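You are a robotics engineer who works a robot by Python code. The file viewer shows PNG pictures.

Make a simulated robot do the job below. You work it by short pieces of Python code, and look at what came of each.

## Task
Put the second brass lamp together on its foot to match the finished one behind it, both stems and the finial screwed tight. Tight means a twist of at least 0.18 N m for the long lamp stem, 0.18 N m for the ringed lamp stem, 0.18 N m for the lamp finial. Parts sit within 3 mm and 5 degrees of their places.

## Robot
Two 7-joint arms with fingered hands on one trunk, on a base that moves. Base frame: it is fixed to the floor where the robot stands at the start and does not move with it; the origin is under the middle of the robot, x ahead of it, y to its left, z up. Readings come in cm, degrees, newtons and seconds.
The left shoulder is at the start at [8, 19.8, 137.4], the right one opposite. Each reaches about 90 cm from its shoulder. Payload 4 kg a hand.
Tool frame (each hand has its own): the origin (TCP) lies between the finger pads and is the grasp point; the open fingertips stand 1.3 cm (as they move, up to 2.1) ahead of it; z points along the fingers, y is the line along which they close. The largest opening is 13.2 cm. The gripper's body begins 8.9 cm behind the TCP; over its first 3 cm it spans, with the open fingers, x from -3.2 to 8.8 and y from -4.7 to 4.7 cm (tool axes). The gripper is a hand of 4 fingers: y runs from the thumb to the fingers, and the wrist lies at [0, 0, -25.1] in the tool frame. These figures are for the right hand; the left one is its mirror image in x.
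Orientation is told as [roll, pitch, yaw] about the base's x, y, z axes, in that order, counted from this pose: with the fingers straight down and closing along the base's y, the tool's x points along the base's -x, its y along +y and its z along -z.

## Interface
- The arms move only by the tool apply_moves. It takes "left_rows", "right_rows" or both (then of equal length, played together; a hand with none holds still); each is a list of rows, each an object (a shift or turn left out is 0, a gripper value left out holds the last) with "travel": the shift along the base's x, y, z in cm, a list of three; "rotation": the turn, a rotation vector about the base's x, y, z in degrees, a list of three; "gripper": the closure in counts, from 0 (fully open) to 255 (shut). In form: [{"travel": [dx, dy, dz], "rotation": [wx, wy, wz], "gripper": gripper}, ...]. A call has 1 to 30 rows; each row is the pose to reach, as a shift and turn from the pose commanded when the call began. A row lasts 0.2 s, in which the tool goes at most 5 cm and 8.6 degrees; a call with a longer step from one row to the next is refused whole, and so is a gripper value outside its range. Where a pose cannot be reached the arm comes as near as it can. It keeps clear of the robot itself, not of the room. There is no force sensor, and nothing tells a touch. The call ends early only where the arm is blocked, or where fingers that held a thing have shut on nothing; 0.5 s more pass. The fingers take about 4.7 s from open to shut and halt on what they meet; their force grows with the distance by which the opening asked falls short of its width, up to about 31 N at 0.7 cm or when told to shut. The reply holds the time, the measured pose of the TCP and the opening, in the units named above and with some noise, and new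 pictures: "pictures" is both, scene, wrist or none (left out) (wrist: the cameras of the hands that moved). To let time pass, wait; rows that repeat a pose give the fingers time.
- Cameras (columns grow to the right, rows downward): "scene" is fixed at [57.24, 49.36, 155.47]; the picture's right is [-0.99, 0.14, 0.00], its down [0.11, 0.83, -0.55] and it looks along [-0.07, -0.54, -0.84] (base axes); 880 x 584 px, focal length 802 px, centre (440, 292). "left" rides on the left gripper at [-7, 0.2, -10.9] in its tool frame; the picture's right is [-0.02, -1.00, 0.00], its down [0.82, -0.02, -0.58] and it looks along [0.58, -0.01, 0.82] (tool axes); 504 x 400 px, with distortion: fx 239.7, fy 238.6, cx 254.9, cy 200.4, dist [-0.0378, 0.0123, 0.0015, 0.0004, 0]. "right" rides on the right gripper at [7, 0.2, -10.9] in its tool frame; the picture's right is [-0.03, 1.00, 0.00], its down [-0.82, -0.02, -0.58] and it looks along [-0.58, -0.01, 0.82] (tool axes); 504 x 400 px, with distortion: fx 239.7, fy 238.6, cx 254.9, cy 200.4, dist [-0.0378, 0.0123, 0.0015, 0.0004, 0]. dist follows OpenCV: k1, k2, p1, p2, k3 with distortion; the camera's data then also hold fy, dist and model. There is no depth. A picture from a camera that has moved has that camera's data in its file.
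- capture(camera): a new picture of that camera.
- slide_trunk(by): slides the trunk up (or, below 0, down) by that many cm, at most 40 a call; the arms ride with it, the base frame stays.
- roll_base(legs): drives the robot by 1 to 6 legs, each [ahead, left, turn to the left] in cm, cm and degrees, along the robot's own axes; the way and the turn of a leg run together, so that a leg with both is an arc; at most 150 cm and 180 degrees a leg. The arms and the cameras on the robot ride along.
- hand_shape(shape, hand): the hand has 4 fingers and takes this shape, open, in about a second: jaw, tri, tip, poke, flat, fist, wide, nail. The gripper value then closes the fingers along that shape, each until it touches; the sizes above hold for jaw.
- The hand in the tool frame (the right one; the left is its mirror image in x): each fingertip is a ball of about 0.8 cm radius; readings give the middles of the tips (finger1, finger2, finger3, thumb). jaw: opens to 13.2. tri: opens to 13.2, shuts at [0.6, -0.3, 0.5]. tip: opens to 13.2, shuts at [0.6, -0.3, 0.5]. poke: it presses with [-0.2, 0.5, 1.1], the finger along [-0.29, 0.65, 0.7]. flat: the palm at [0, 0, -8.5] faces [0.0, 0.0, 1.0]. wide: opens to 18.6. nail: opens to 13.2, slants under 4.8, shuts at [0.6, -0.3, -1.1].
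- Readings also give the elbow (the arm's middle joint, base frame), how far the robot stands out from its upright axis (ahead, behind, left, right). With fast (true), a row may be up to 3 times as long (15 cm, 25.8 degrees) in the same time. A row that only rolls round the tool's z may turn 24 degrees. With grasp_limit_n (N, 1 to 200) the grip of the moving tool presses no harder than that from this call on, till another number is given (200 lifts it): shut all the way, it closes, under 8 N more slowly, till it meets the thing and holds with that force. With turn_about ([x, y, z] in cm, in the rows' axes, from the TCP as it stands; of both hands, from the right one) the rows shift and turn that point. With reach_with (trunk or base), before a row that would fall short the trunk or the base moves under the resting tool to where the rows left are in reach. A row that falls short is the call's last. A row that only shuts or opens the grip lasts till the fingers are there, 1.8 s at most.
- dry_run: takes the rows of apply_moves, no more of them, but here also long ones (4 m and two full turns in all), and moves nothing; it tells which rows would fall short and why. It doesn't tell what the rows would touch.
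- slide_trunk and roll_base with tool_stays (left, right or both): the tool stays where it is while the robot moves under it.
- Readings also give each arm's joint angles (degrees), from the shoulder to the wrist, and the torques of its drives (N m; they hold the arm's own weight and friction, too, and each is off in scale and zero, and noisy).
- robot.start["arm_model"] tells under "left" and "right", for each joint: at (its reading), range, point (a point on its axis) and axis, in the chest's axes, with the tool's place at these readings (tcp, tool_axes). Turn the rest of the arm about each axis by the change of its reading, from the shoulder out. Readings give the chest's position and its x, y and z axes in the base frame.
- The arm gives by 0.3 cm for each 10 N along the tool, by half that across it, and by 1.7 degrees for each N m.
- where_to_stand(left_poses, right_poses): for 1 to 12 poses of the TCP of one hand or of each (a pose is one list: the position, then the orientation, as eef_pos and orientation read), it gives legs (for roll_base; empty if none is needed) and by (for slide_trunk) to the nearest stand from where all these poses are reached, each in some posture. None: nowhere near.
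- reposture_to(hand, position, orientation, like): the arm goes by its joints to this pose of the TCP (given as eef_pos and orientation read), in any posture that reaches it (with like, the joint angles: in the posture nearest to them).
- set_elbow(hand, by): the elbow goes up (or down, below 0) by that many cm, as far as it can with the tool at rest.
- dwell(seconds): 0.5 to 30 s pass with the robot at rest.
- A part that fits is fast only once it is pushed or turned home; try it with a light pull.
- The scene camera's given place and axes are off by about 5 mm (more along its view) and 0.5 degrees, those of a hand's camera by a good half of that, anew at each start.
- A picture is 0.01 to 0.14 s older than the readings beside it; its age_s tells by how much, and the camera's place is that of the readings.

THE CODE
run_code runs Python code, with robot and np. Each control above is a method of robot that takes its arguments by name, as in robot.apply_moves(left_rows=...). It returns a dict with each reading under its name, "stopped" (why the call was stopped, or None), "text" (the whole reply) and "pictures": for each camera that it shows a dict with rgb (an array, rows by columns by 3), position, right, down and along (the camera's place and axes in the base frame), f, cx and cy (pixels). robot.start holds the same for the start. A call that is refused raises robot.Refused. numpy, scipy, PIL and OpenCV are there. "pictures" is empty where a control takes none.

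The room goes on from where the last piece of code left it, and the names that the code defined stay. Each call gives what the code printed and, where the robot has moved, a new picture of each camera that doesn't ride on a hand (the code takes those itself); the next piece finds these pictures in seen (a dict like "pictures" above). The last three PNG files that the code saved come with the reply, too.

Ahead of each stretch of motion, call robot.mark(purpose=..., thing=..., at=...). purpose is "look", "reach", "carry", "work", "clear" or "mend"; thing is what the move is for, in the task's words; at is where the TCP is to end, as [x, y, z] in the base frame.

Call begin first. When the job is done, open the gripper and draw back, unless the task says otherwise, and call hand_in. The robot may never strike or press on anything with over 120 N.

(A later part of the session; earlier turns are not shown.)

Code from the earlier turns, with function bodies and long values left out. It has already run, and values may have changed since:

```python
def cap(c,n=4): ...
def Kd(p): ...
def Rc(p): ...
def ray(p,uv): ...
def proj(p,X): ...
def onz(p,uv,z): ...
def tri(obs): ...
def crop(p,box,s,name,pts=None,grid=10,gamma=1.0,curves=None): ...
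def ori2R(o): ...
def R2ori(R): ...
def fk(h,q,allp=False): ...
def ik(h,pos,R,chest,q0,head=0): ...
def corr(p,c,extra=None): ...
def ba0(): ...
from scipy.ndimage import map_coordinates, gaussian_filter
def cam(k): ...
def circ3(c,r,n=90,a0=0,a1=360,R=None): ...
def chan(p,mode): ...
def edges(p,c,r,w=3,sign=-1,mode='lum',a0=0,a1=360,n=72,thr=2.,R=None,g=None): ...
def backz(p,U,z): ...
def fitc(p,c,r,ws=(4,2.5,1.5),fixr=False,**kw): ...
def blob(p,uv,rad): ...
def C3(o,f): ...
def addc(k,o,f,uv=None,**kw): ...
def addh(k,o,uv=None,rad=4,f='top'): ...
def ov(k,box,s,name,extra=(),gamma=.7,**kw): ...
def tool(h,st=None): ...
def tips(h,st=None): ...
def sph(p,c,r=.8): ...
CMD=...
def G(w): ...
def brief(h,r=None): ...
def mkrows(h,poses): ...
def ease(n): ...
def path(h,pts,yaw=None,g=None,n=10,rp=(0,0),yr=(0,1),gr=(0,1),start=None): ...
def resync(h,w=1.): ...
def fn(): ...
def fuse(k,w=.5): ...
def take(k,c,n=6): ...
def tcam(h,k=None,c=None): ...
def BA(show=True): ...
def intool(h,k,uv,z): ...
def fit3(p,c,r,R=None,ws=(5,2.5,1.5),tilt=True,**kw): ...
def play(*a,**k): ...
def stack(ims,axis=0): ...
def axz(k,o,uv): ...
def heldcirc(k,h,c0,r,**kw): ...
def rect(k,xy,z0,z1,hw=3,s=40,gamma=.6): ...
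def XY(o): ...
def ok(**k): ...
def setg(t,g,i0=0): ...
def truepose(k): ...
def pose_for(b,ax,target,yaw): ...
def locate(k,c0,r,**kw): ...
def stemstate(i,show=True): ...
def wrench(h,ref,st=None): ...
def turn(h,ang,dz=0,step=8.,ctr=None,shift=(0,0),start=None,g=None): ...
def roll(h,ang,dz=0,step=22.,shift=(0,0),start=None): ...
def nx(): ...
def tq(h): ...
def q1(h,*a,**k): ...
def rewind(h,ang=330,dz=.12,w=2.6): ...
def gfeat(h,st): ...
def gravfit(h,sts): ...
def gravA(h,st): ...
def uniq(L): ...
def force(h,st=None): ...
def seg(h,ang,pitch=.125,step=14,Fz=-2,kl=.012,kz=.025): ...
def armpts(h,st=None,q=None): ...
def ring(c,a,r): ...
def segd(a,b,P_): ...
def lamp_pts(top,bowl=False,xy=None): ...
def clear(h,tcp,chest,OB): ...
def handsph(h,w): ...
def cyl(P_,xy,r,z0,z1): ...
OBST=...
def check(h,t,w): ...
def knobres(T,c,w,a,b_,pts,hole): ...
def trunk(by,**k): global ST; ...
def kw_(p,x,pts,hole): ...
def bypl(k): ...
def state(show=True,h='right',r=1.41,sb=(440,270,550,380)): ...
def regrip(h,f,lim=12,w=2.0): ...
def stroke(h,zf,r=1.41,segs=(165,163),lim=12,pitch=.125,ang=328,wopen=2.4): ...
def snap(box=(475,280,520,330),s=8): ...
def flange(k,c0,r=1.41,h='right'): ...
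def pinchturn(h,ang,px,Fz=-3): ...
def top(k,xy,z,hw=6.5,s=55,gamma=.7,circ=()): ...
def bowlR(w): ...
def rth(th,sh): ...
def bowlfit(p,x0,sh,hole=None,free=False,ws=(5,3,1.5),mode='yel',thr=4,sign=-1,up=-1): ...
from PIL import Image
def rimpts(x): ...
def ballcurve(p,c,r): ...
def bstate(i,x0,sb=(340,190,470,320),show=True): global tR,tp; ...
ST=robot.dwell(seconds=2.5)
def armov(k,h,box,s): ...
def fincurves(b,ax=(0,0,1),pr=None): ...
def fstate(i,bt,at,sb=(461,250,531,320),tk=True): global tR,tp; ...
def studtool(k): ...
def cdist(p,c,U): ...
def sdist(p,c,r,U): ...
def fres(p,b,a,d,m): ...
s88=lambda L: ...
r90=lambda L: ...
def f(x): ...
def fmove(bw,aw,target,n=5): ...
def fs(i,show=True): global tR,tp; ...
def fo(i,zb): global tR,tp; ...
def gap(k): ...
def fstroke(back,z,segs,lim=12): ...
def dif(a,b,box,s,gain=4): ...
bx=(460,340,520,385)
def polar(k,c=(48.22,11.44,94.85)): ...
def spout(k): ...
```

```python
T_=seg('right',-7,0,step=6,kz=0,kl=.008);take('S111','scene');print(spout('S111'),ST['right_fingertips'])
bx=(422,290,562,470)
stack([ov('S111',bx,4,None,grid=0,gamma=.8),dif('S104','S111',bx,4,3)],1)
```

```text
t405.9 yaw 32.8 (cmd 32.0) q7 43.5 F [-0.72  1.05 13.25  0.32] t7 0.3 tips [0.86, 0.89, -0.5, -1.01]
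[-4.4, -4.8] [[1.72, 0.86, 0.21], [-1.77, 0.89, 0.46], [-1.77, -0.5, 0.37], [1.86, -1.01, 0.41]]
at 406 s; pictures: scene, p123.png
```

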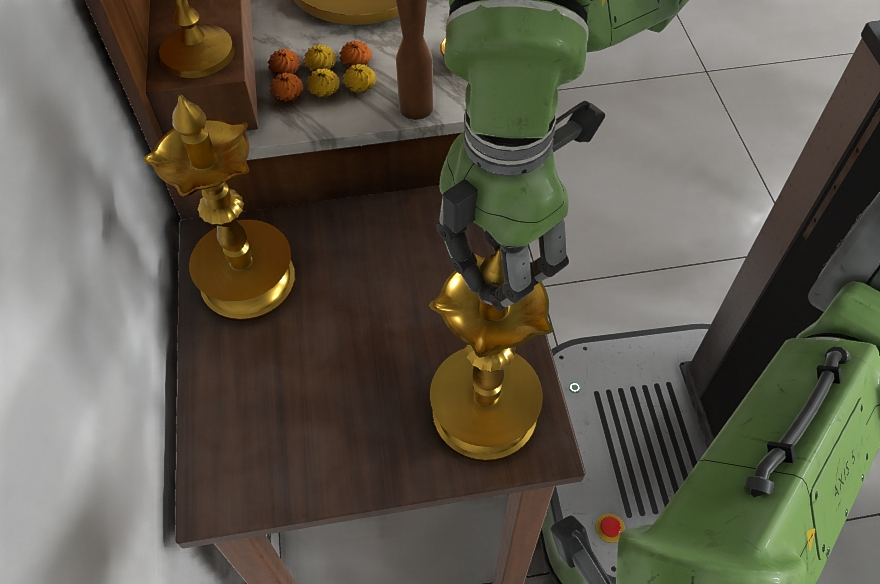

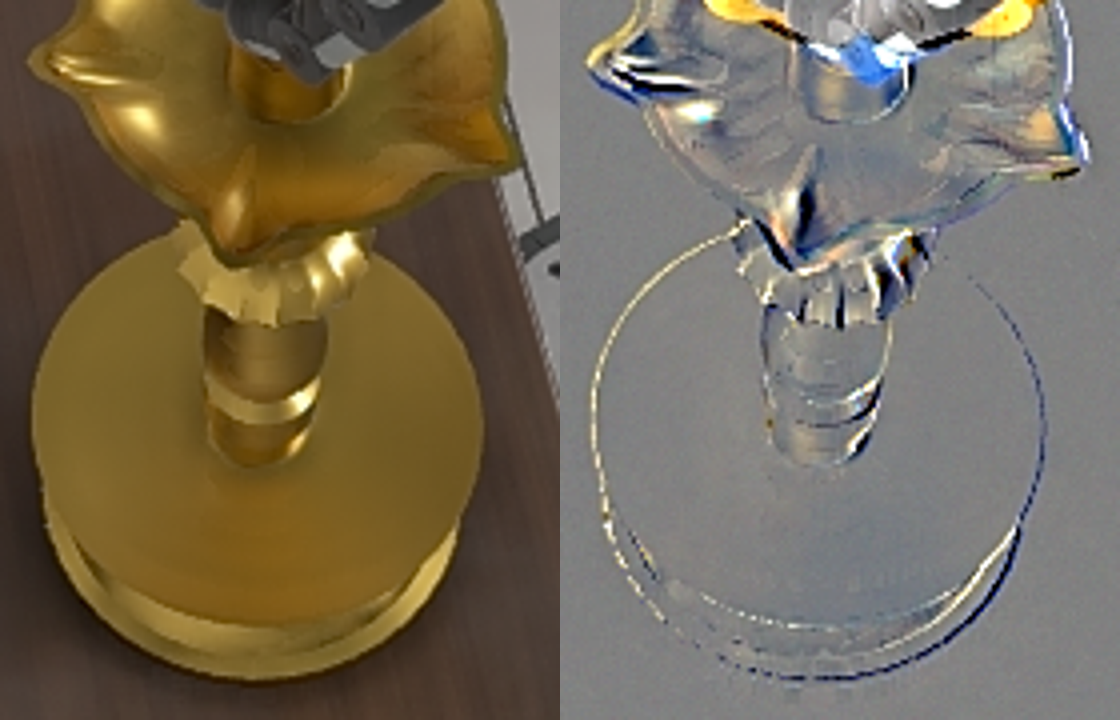

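```python
c_=np.array([48.25,11.4]);OBST['fin']=[(c_,1.53,95.8,100.2),(c_,1,95.8,101),(c_,.4,95.8,102.5)]
p0,R0_=CMD['right'];pe=np.array([45,-6,100.5])
t=[(p0,R0_,G(4.2))]+setg(path('right',[p0+[-1.5,-1,4],p0+[-7,-5,4],pe],n=15),0,1)
check('right',t[1:5],4.2);check('right',t[5:9],8);check('right',t[9:],13)
if ok(right=t):
    robot.mark(purpose='clear',thing='lamp finial',at=[float(a) for a in pe]);play(right=t,grasp_limit_n=200)
    take('S112','scene');take('R112','right');print(spout('S112'),fitc(cam('S112'),C3('foot','rim'),5.81,fixr=True,a0=10,a1=150,ws=(2,1.2))[0])
    stack([rect('S112',(48.26,11.42),68,104,7,28),rect('S112',(74.44,-10.16),68,104,7,28)],1)
    stack([Image.fromarray(cam('S0')['rgb']),dif('S0','S112',(0,0,880,584),1,2)],1)
    Image.fromarray((255*(cam('R112')['rgb']/255.)**.7).astype(np.uint8)).resize((1260,1000),Image.LANCZOS).save(fn())
```

```text
right {'lamp': (3.1, 0), 'bowl': (3.3, 0), 'fin': (0.7, 2)}
right {'fin': (2.4, 0)}
right {}
t410.7 right stop=None pos [44.82, -6.06, 100.66] cmd [ 45.   -6.  100.5] ori [0.4, 0.1, 32.1] w 13.18 chest [11.92, 0.1, 139.05]
   tips [[1.77, 7.44, 0.44], [-1.79, 7.41, 0.49], [-1.76, -7.44, 0.49], [1.86, -7.42, 0.63]]
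   q [-28.5, -52.2, 86.3, 79.5, 118.1, 150.6, 24.2] tq [0.0, 5.19, 12.76, 4.91, 0.11, 0.0, 0.01]
[-5.0, -5.0] [48.3  11.3  72.69]
at 411 s; pictures: scene, p124.png, p125.png, p126.png
```

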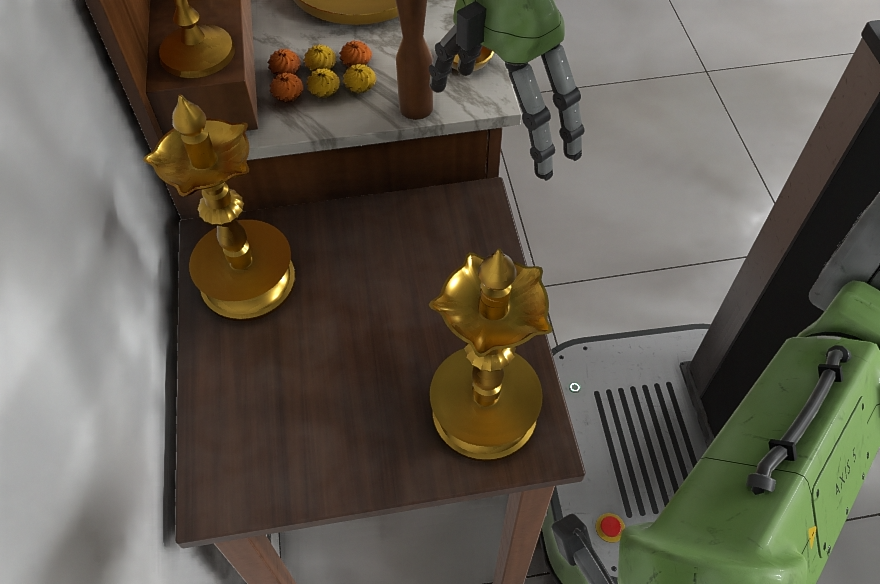

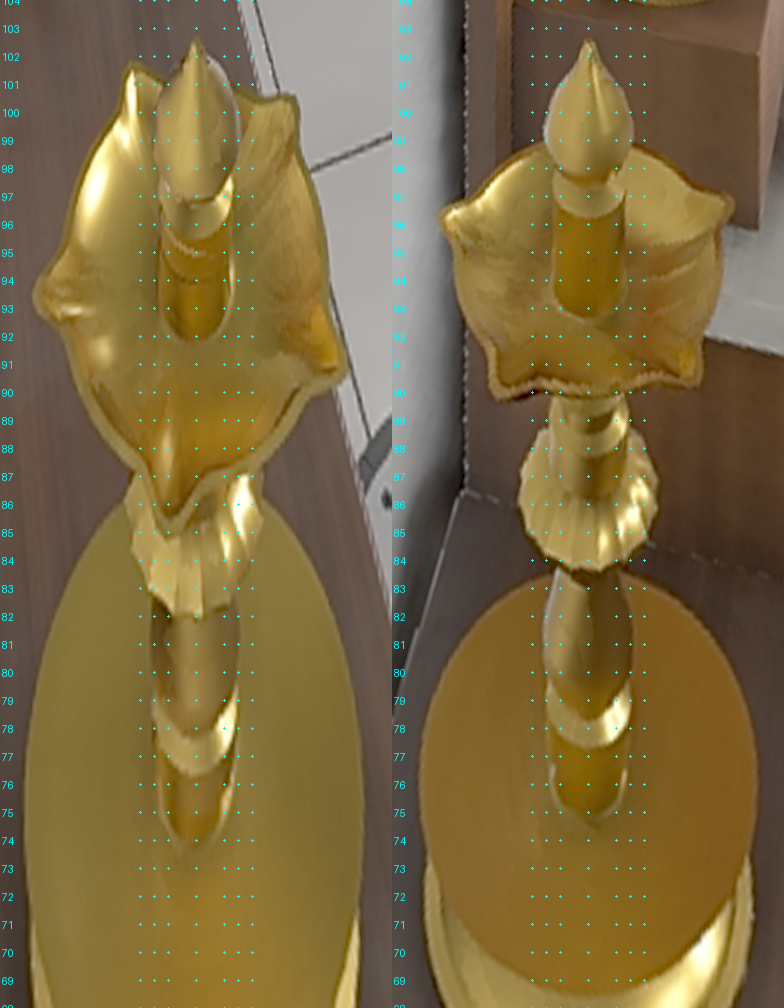

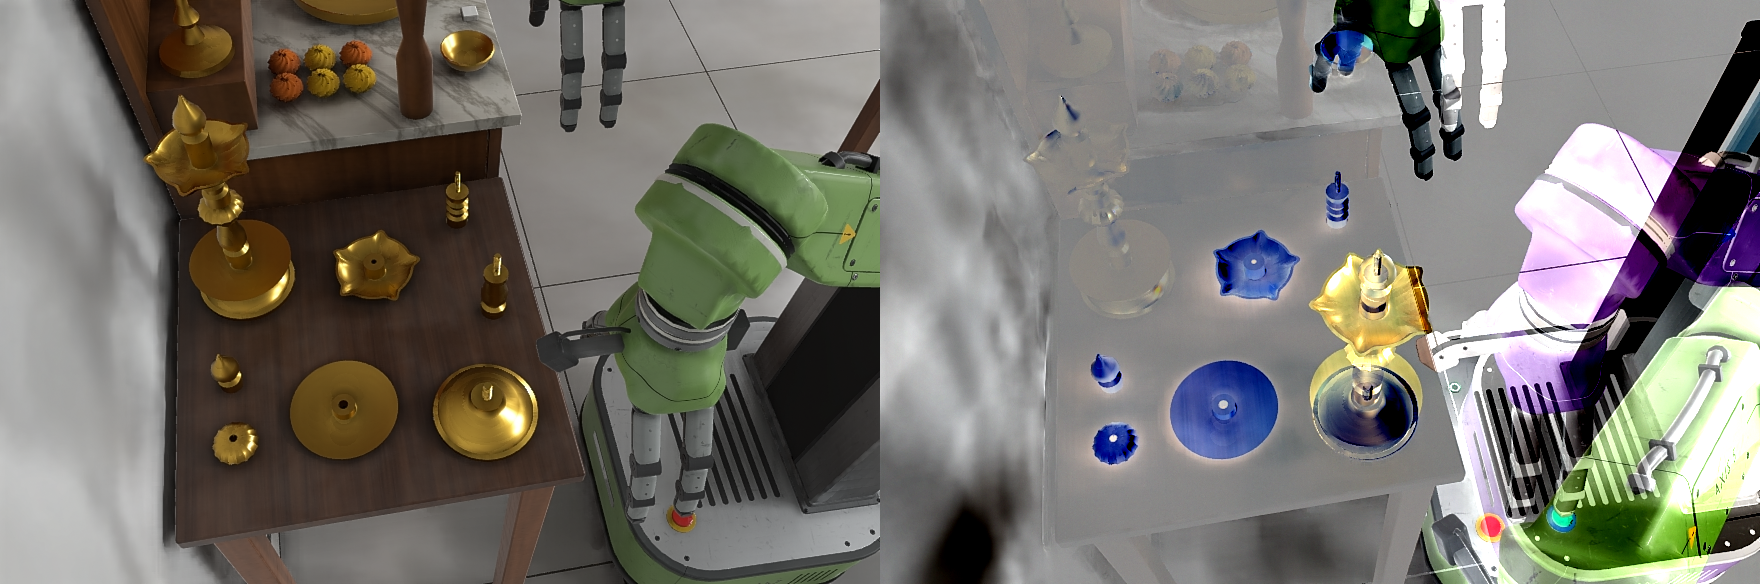

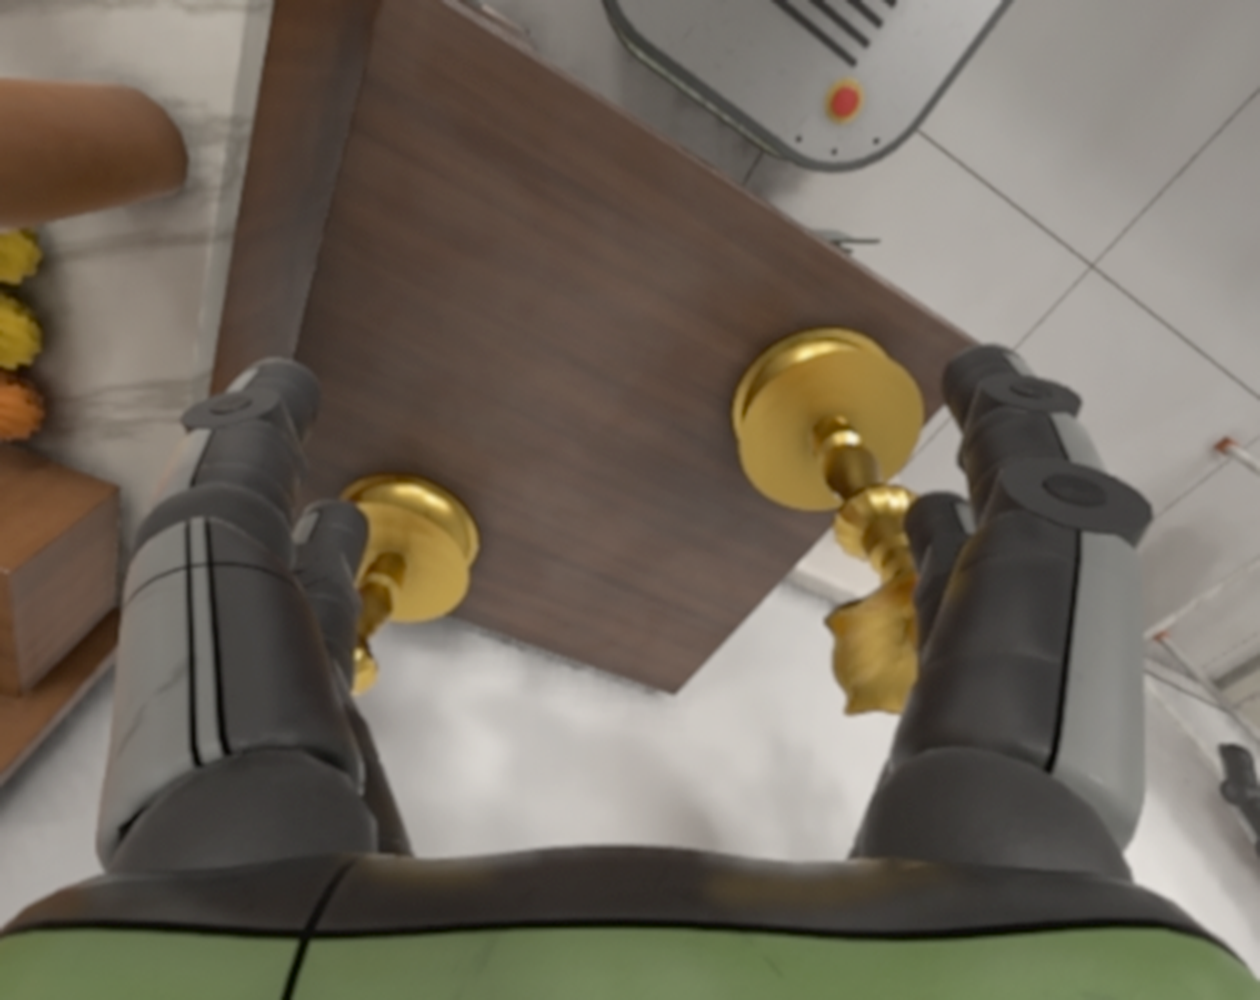

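Request:
hand_in()

```text
Handed in.
```

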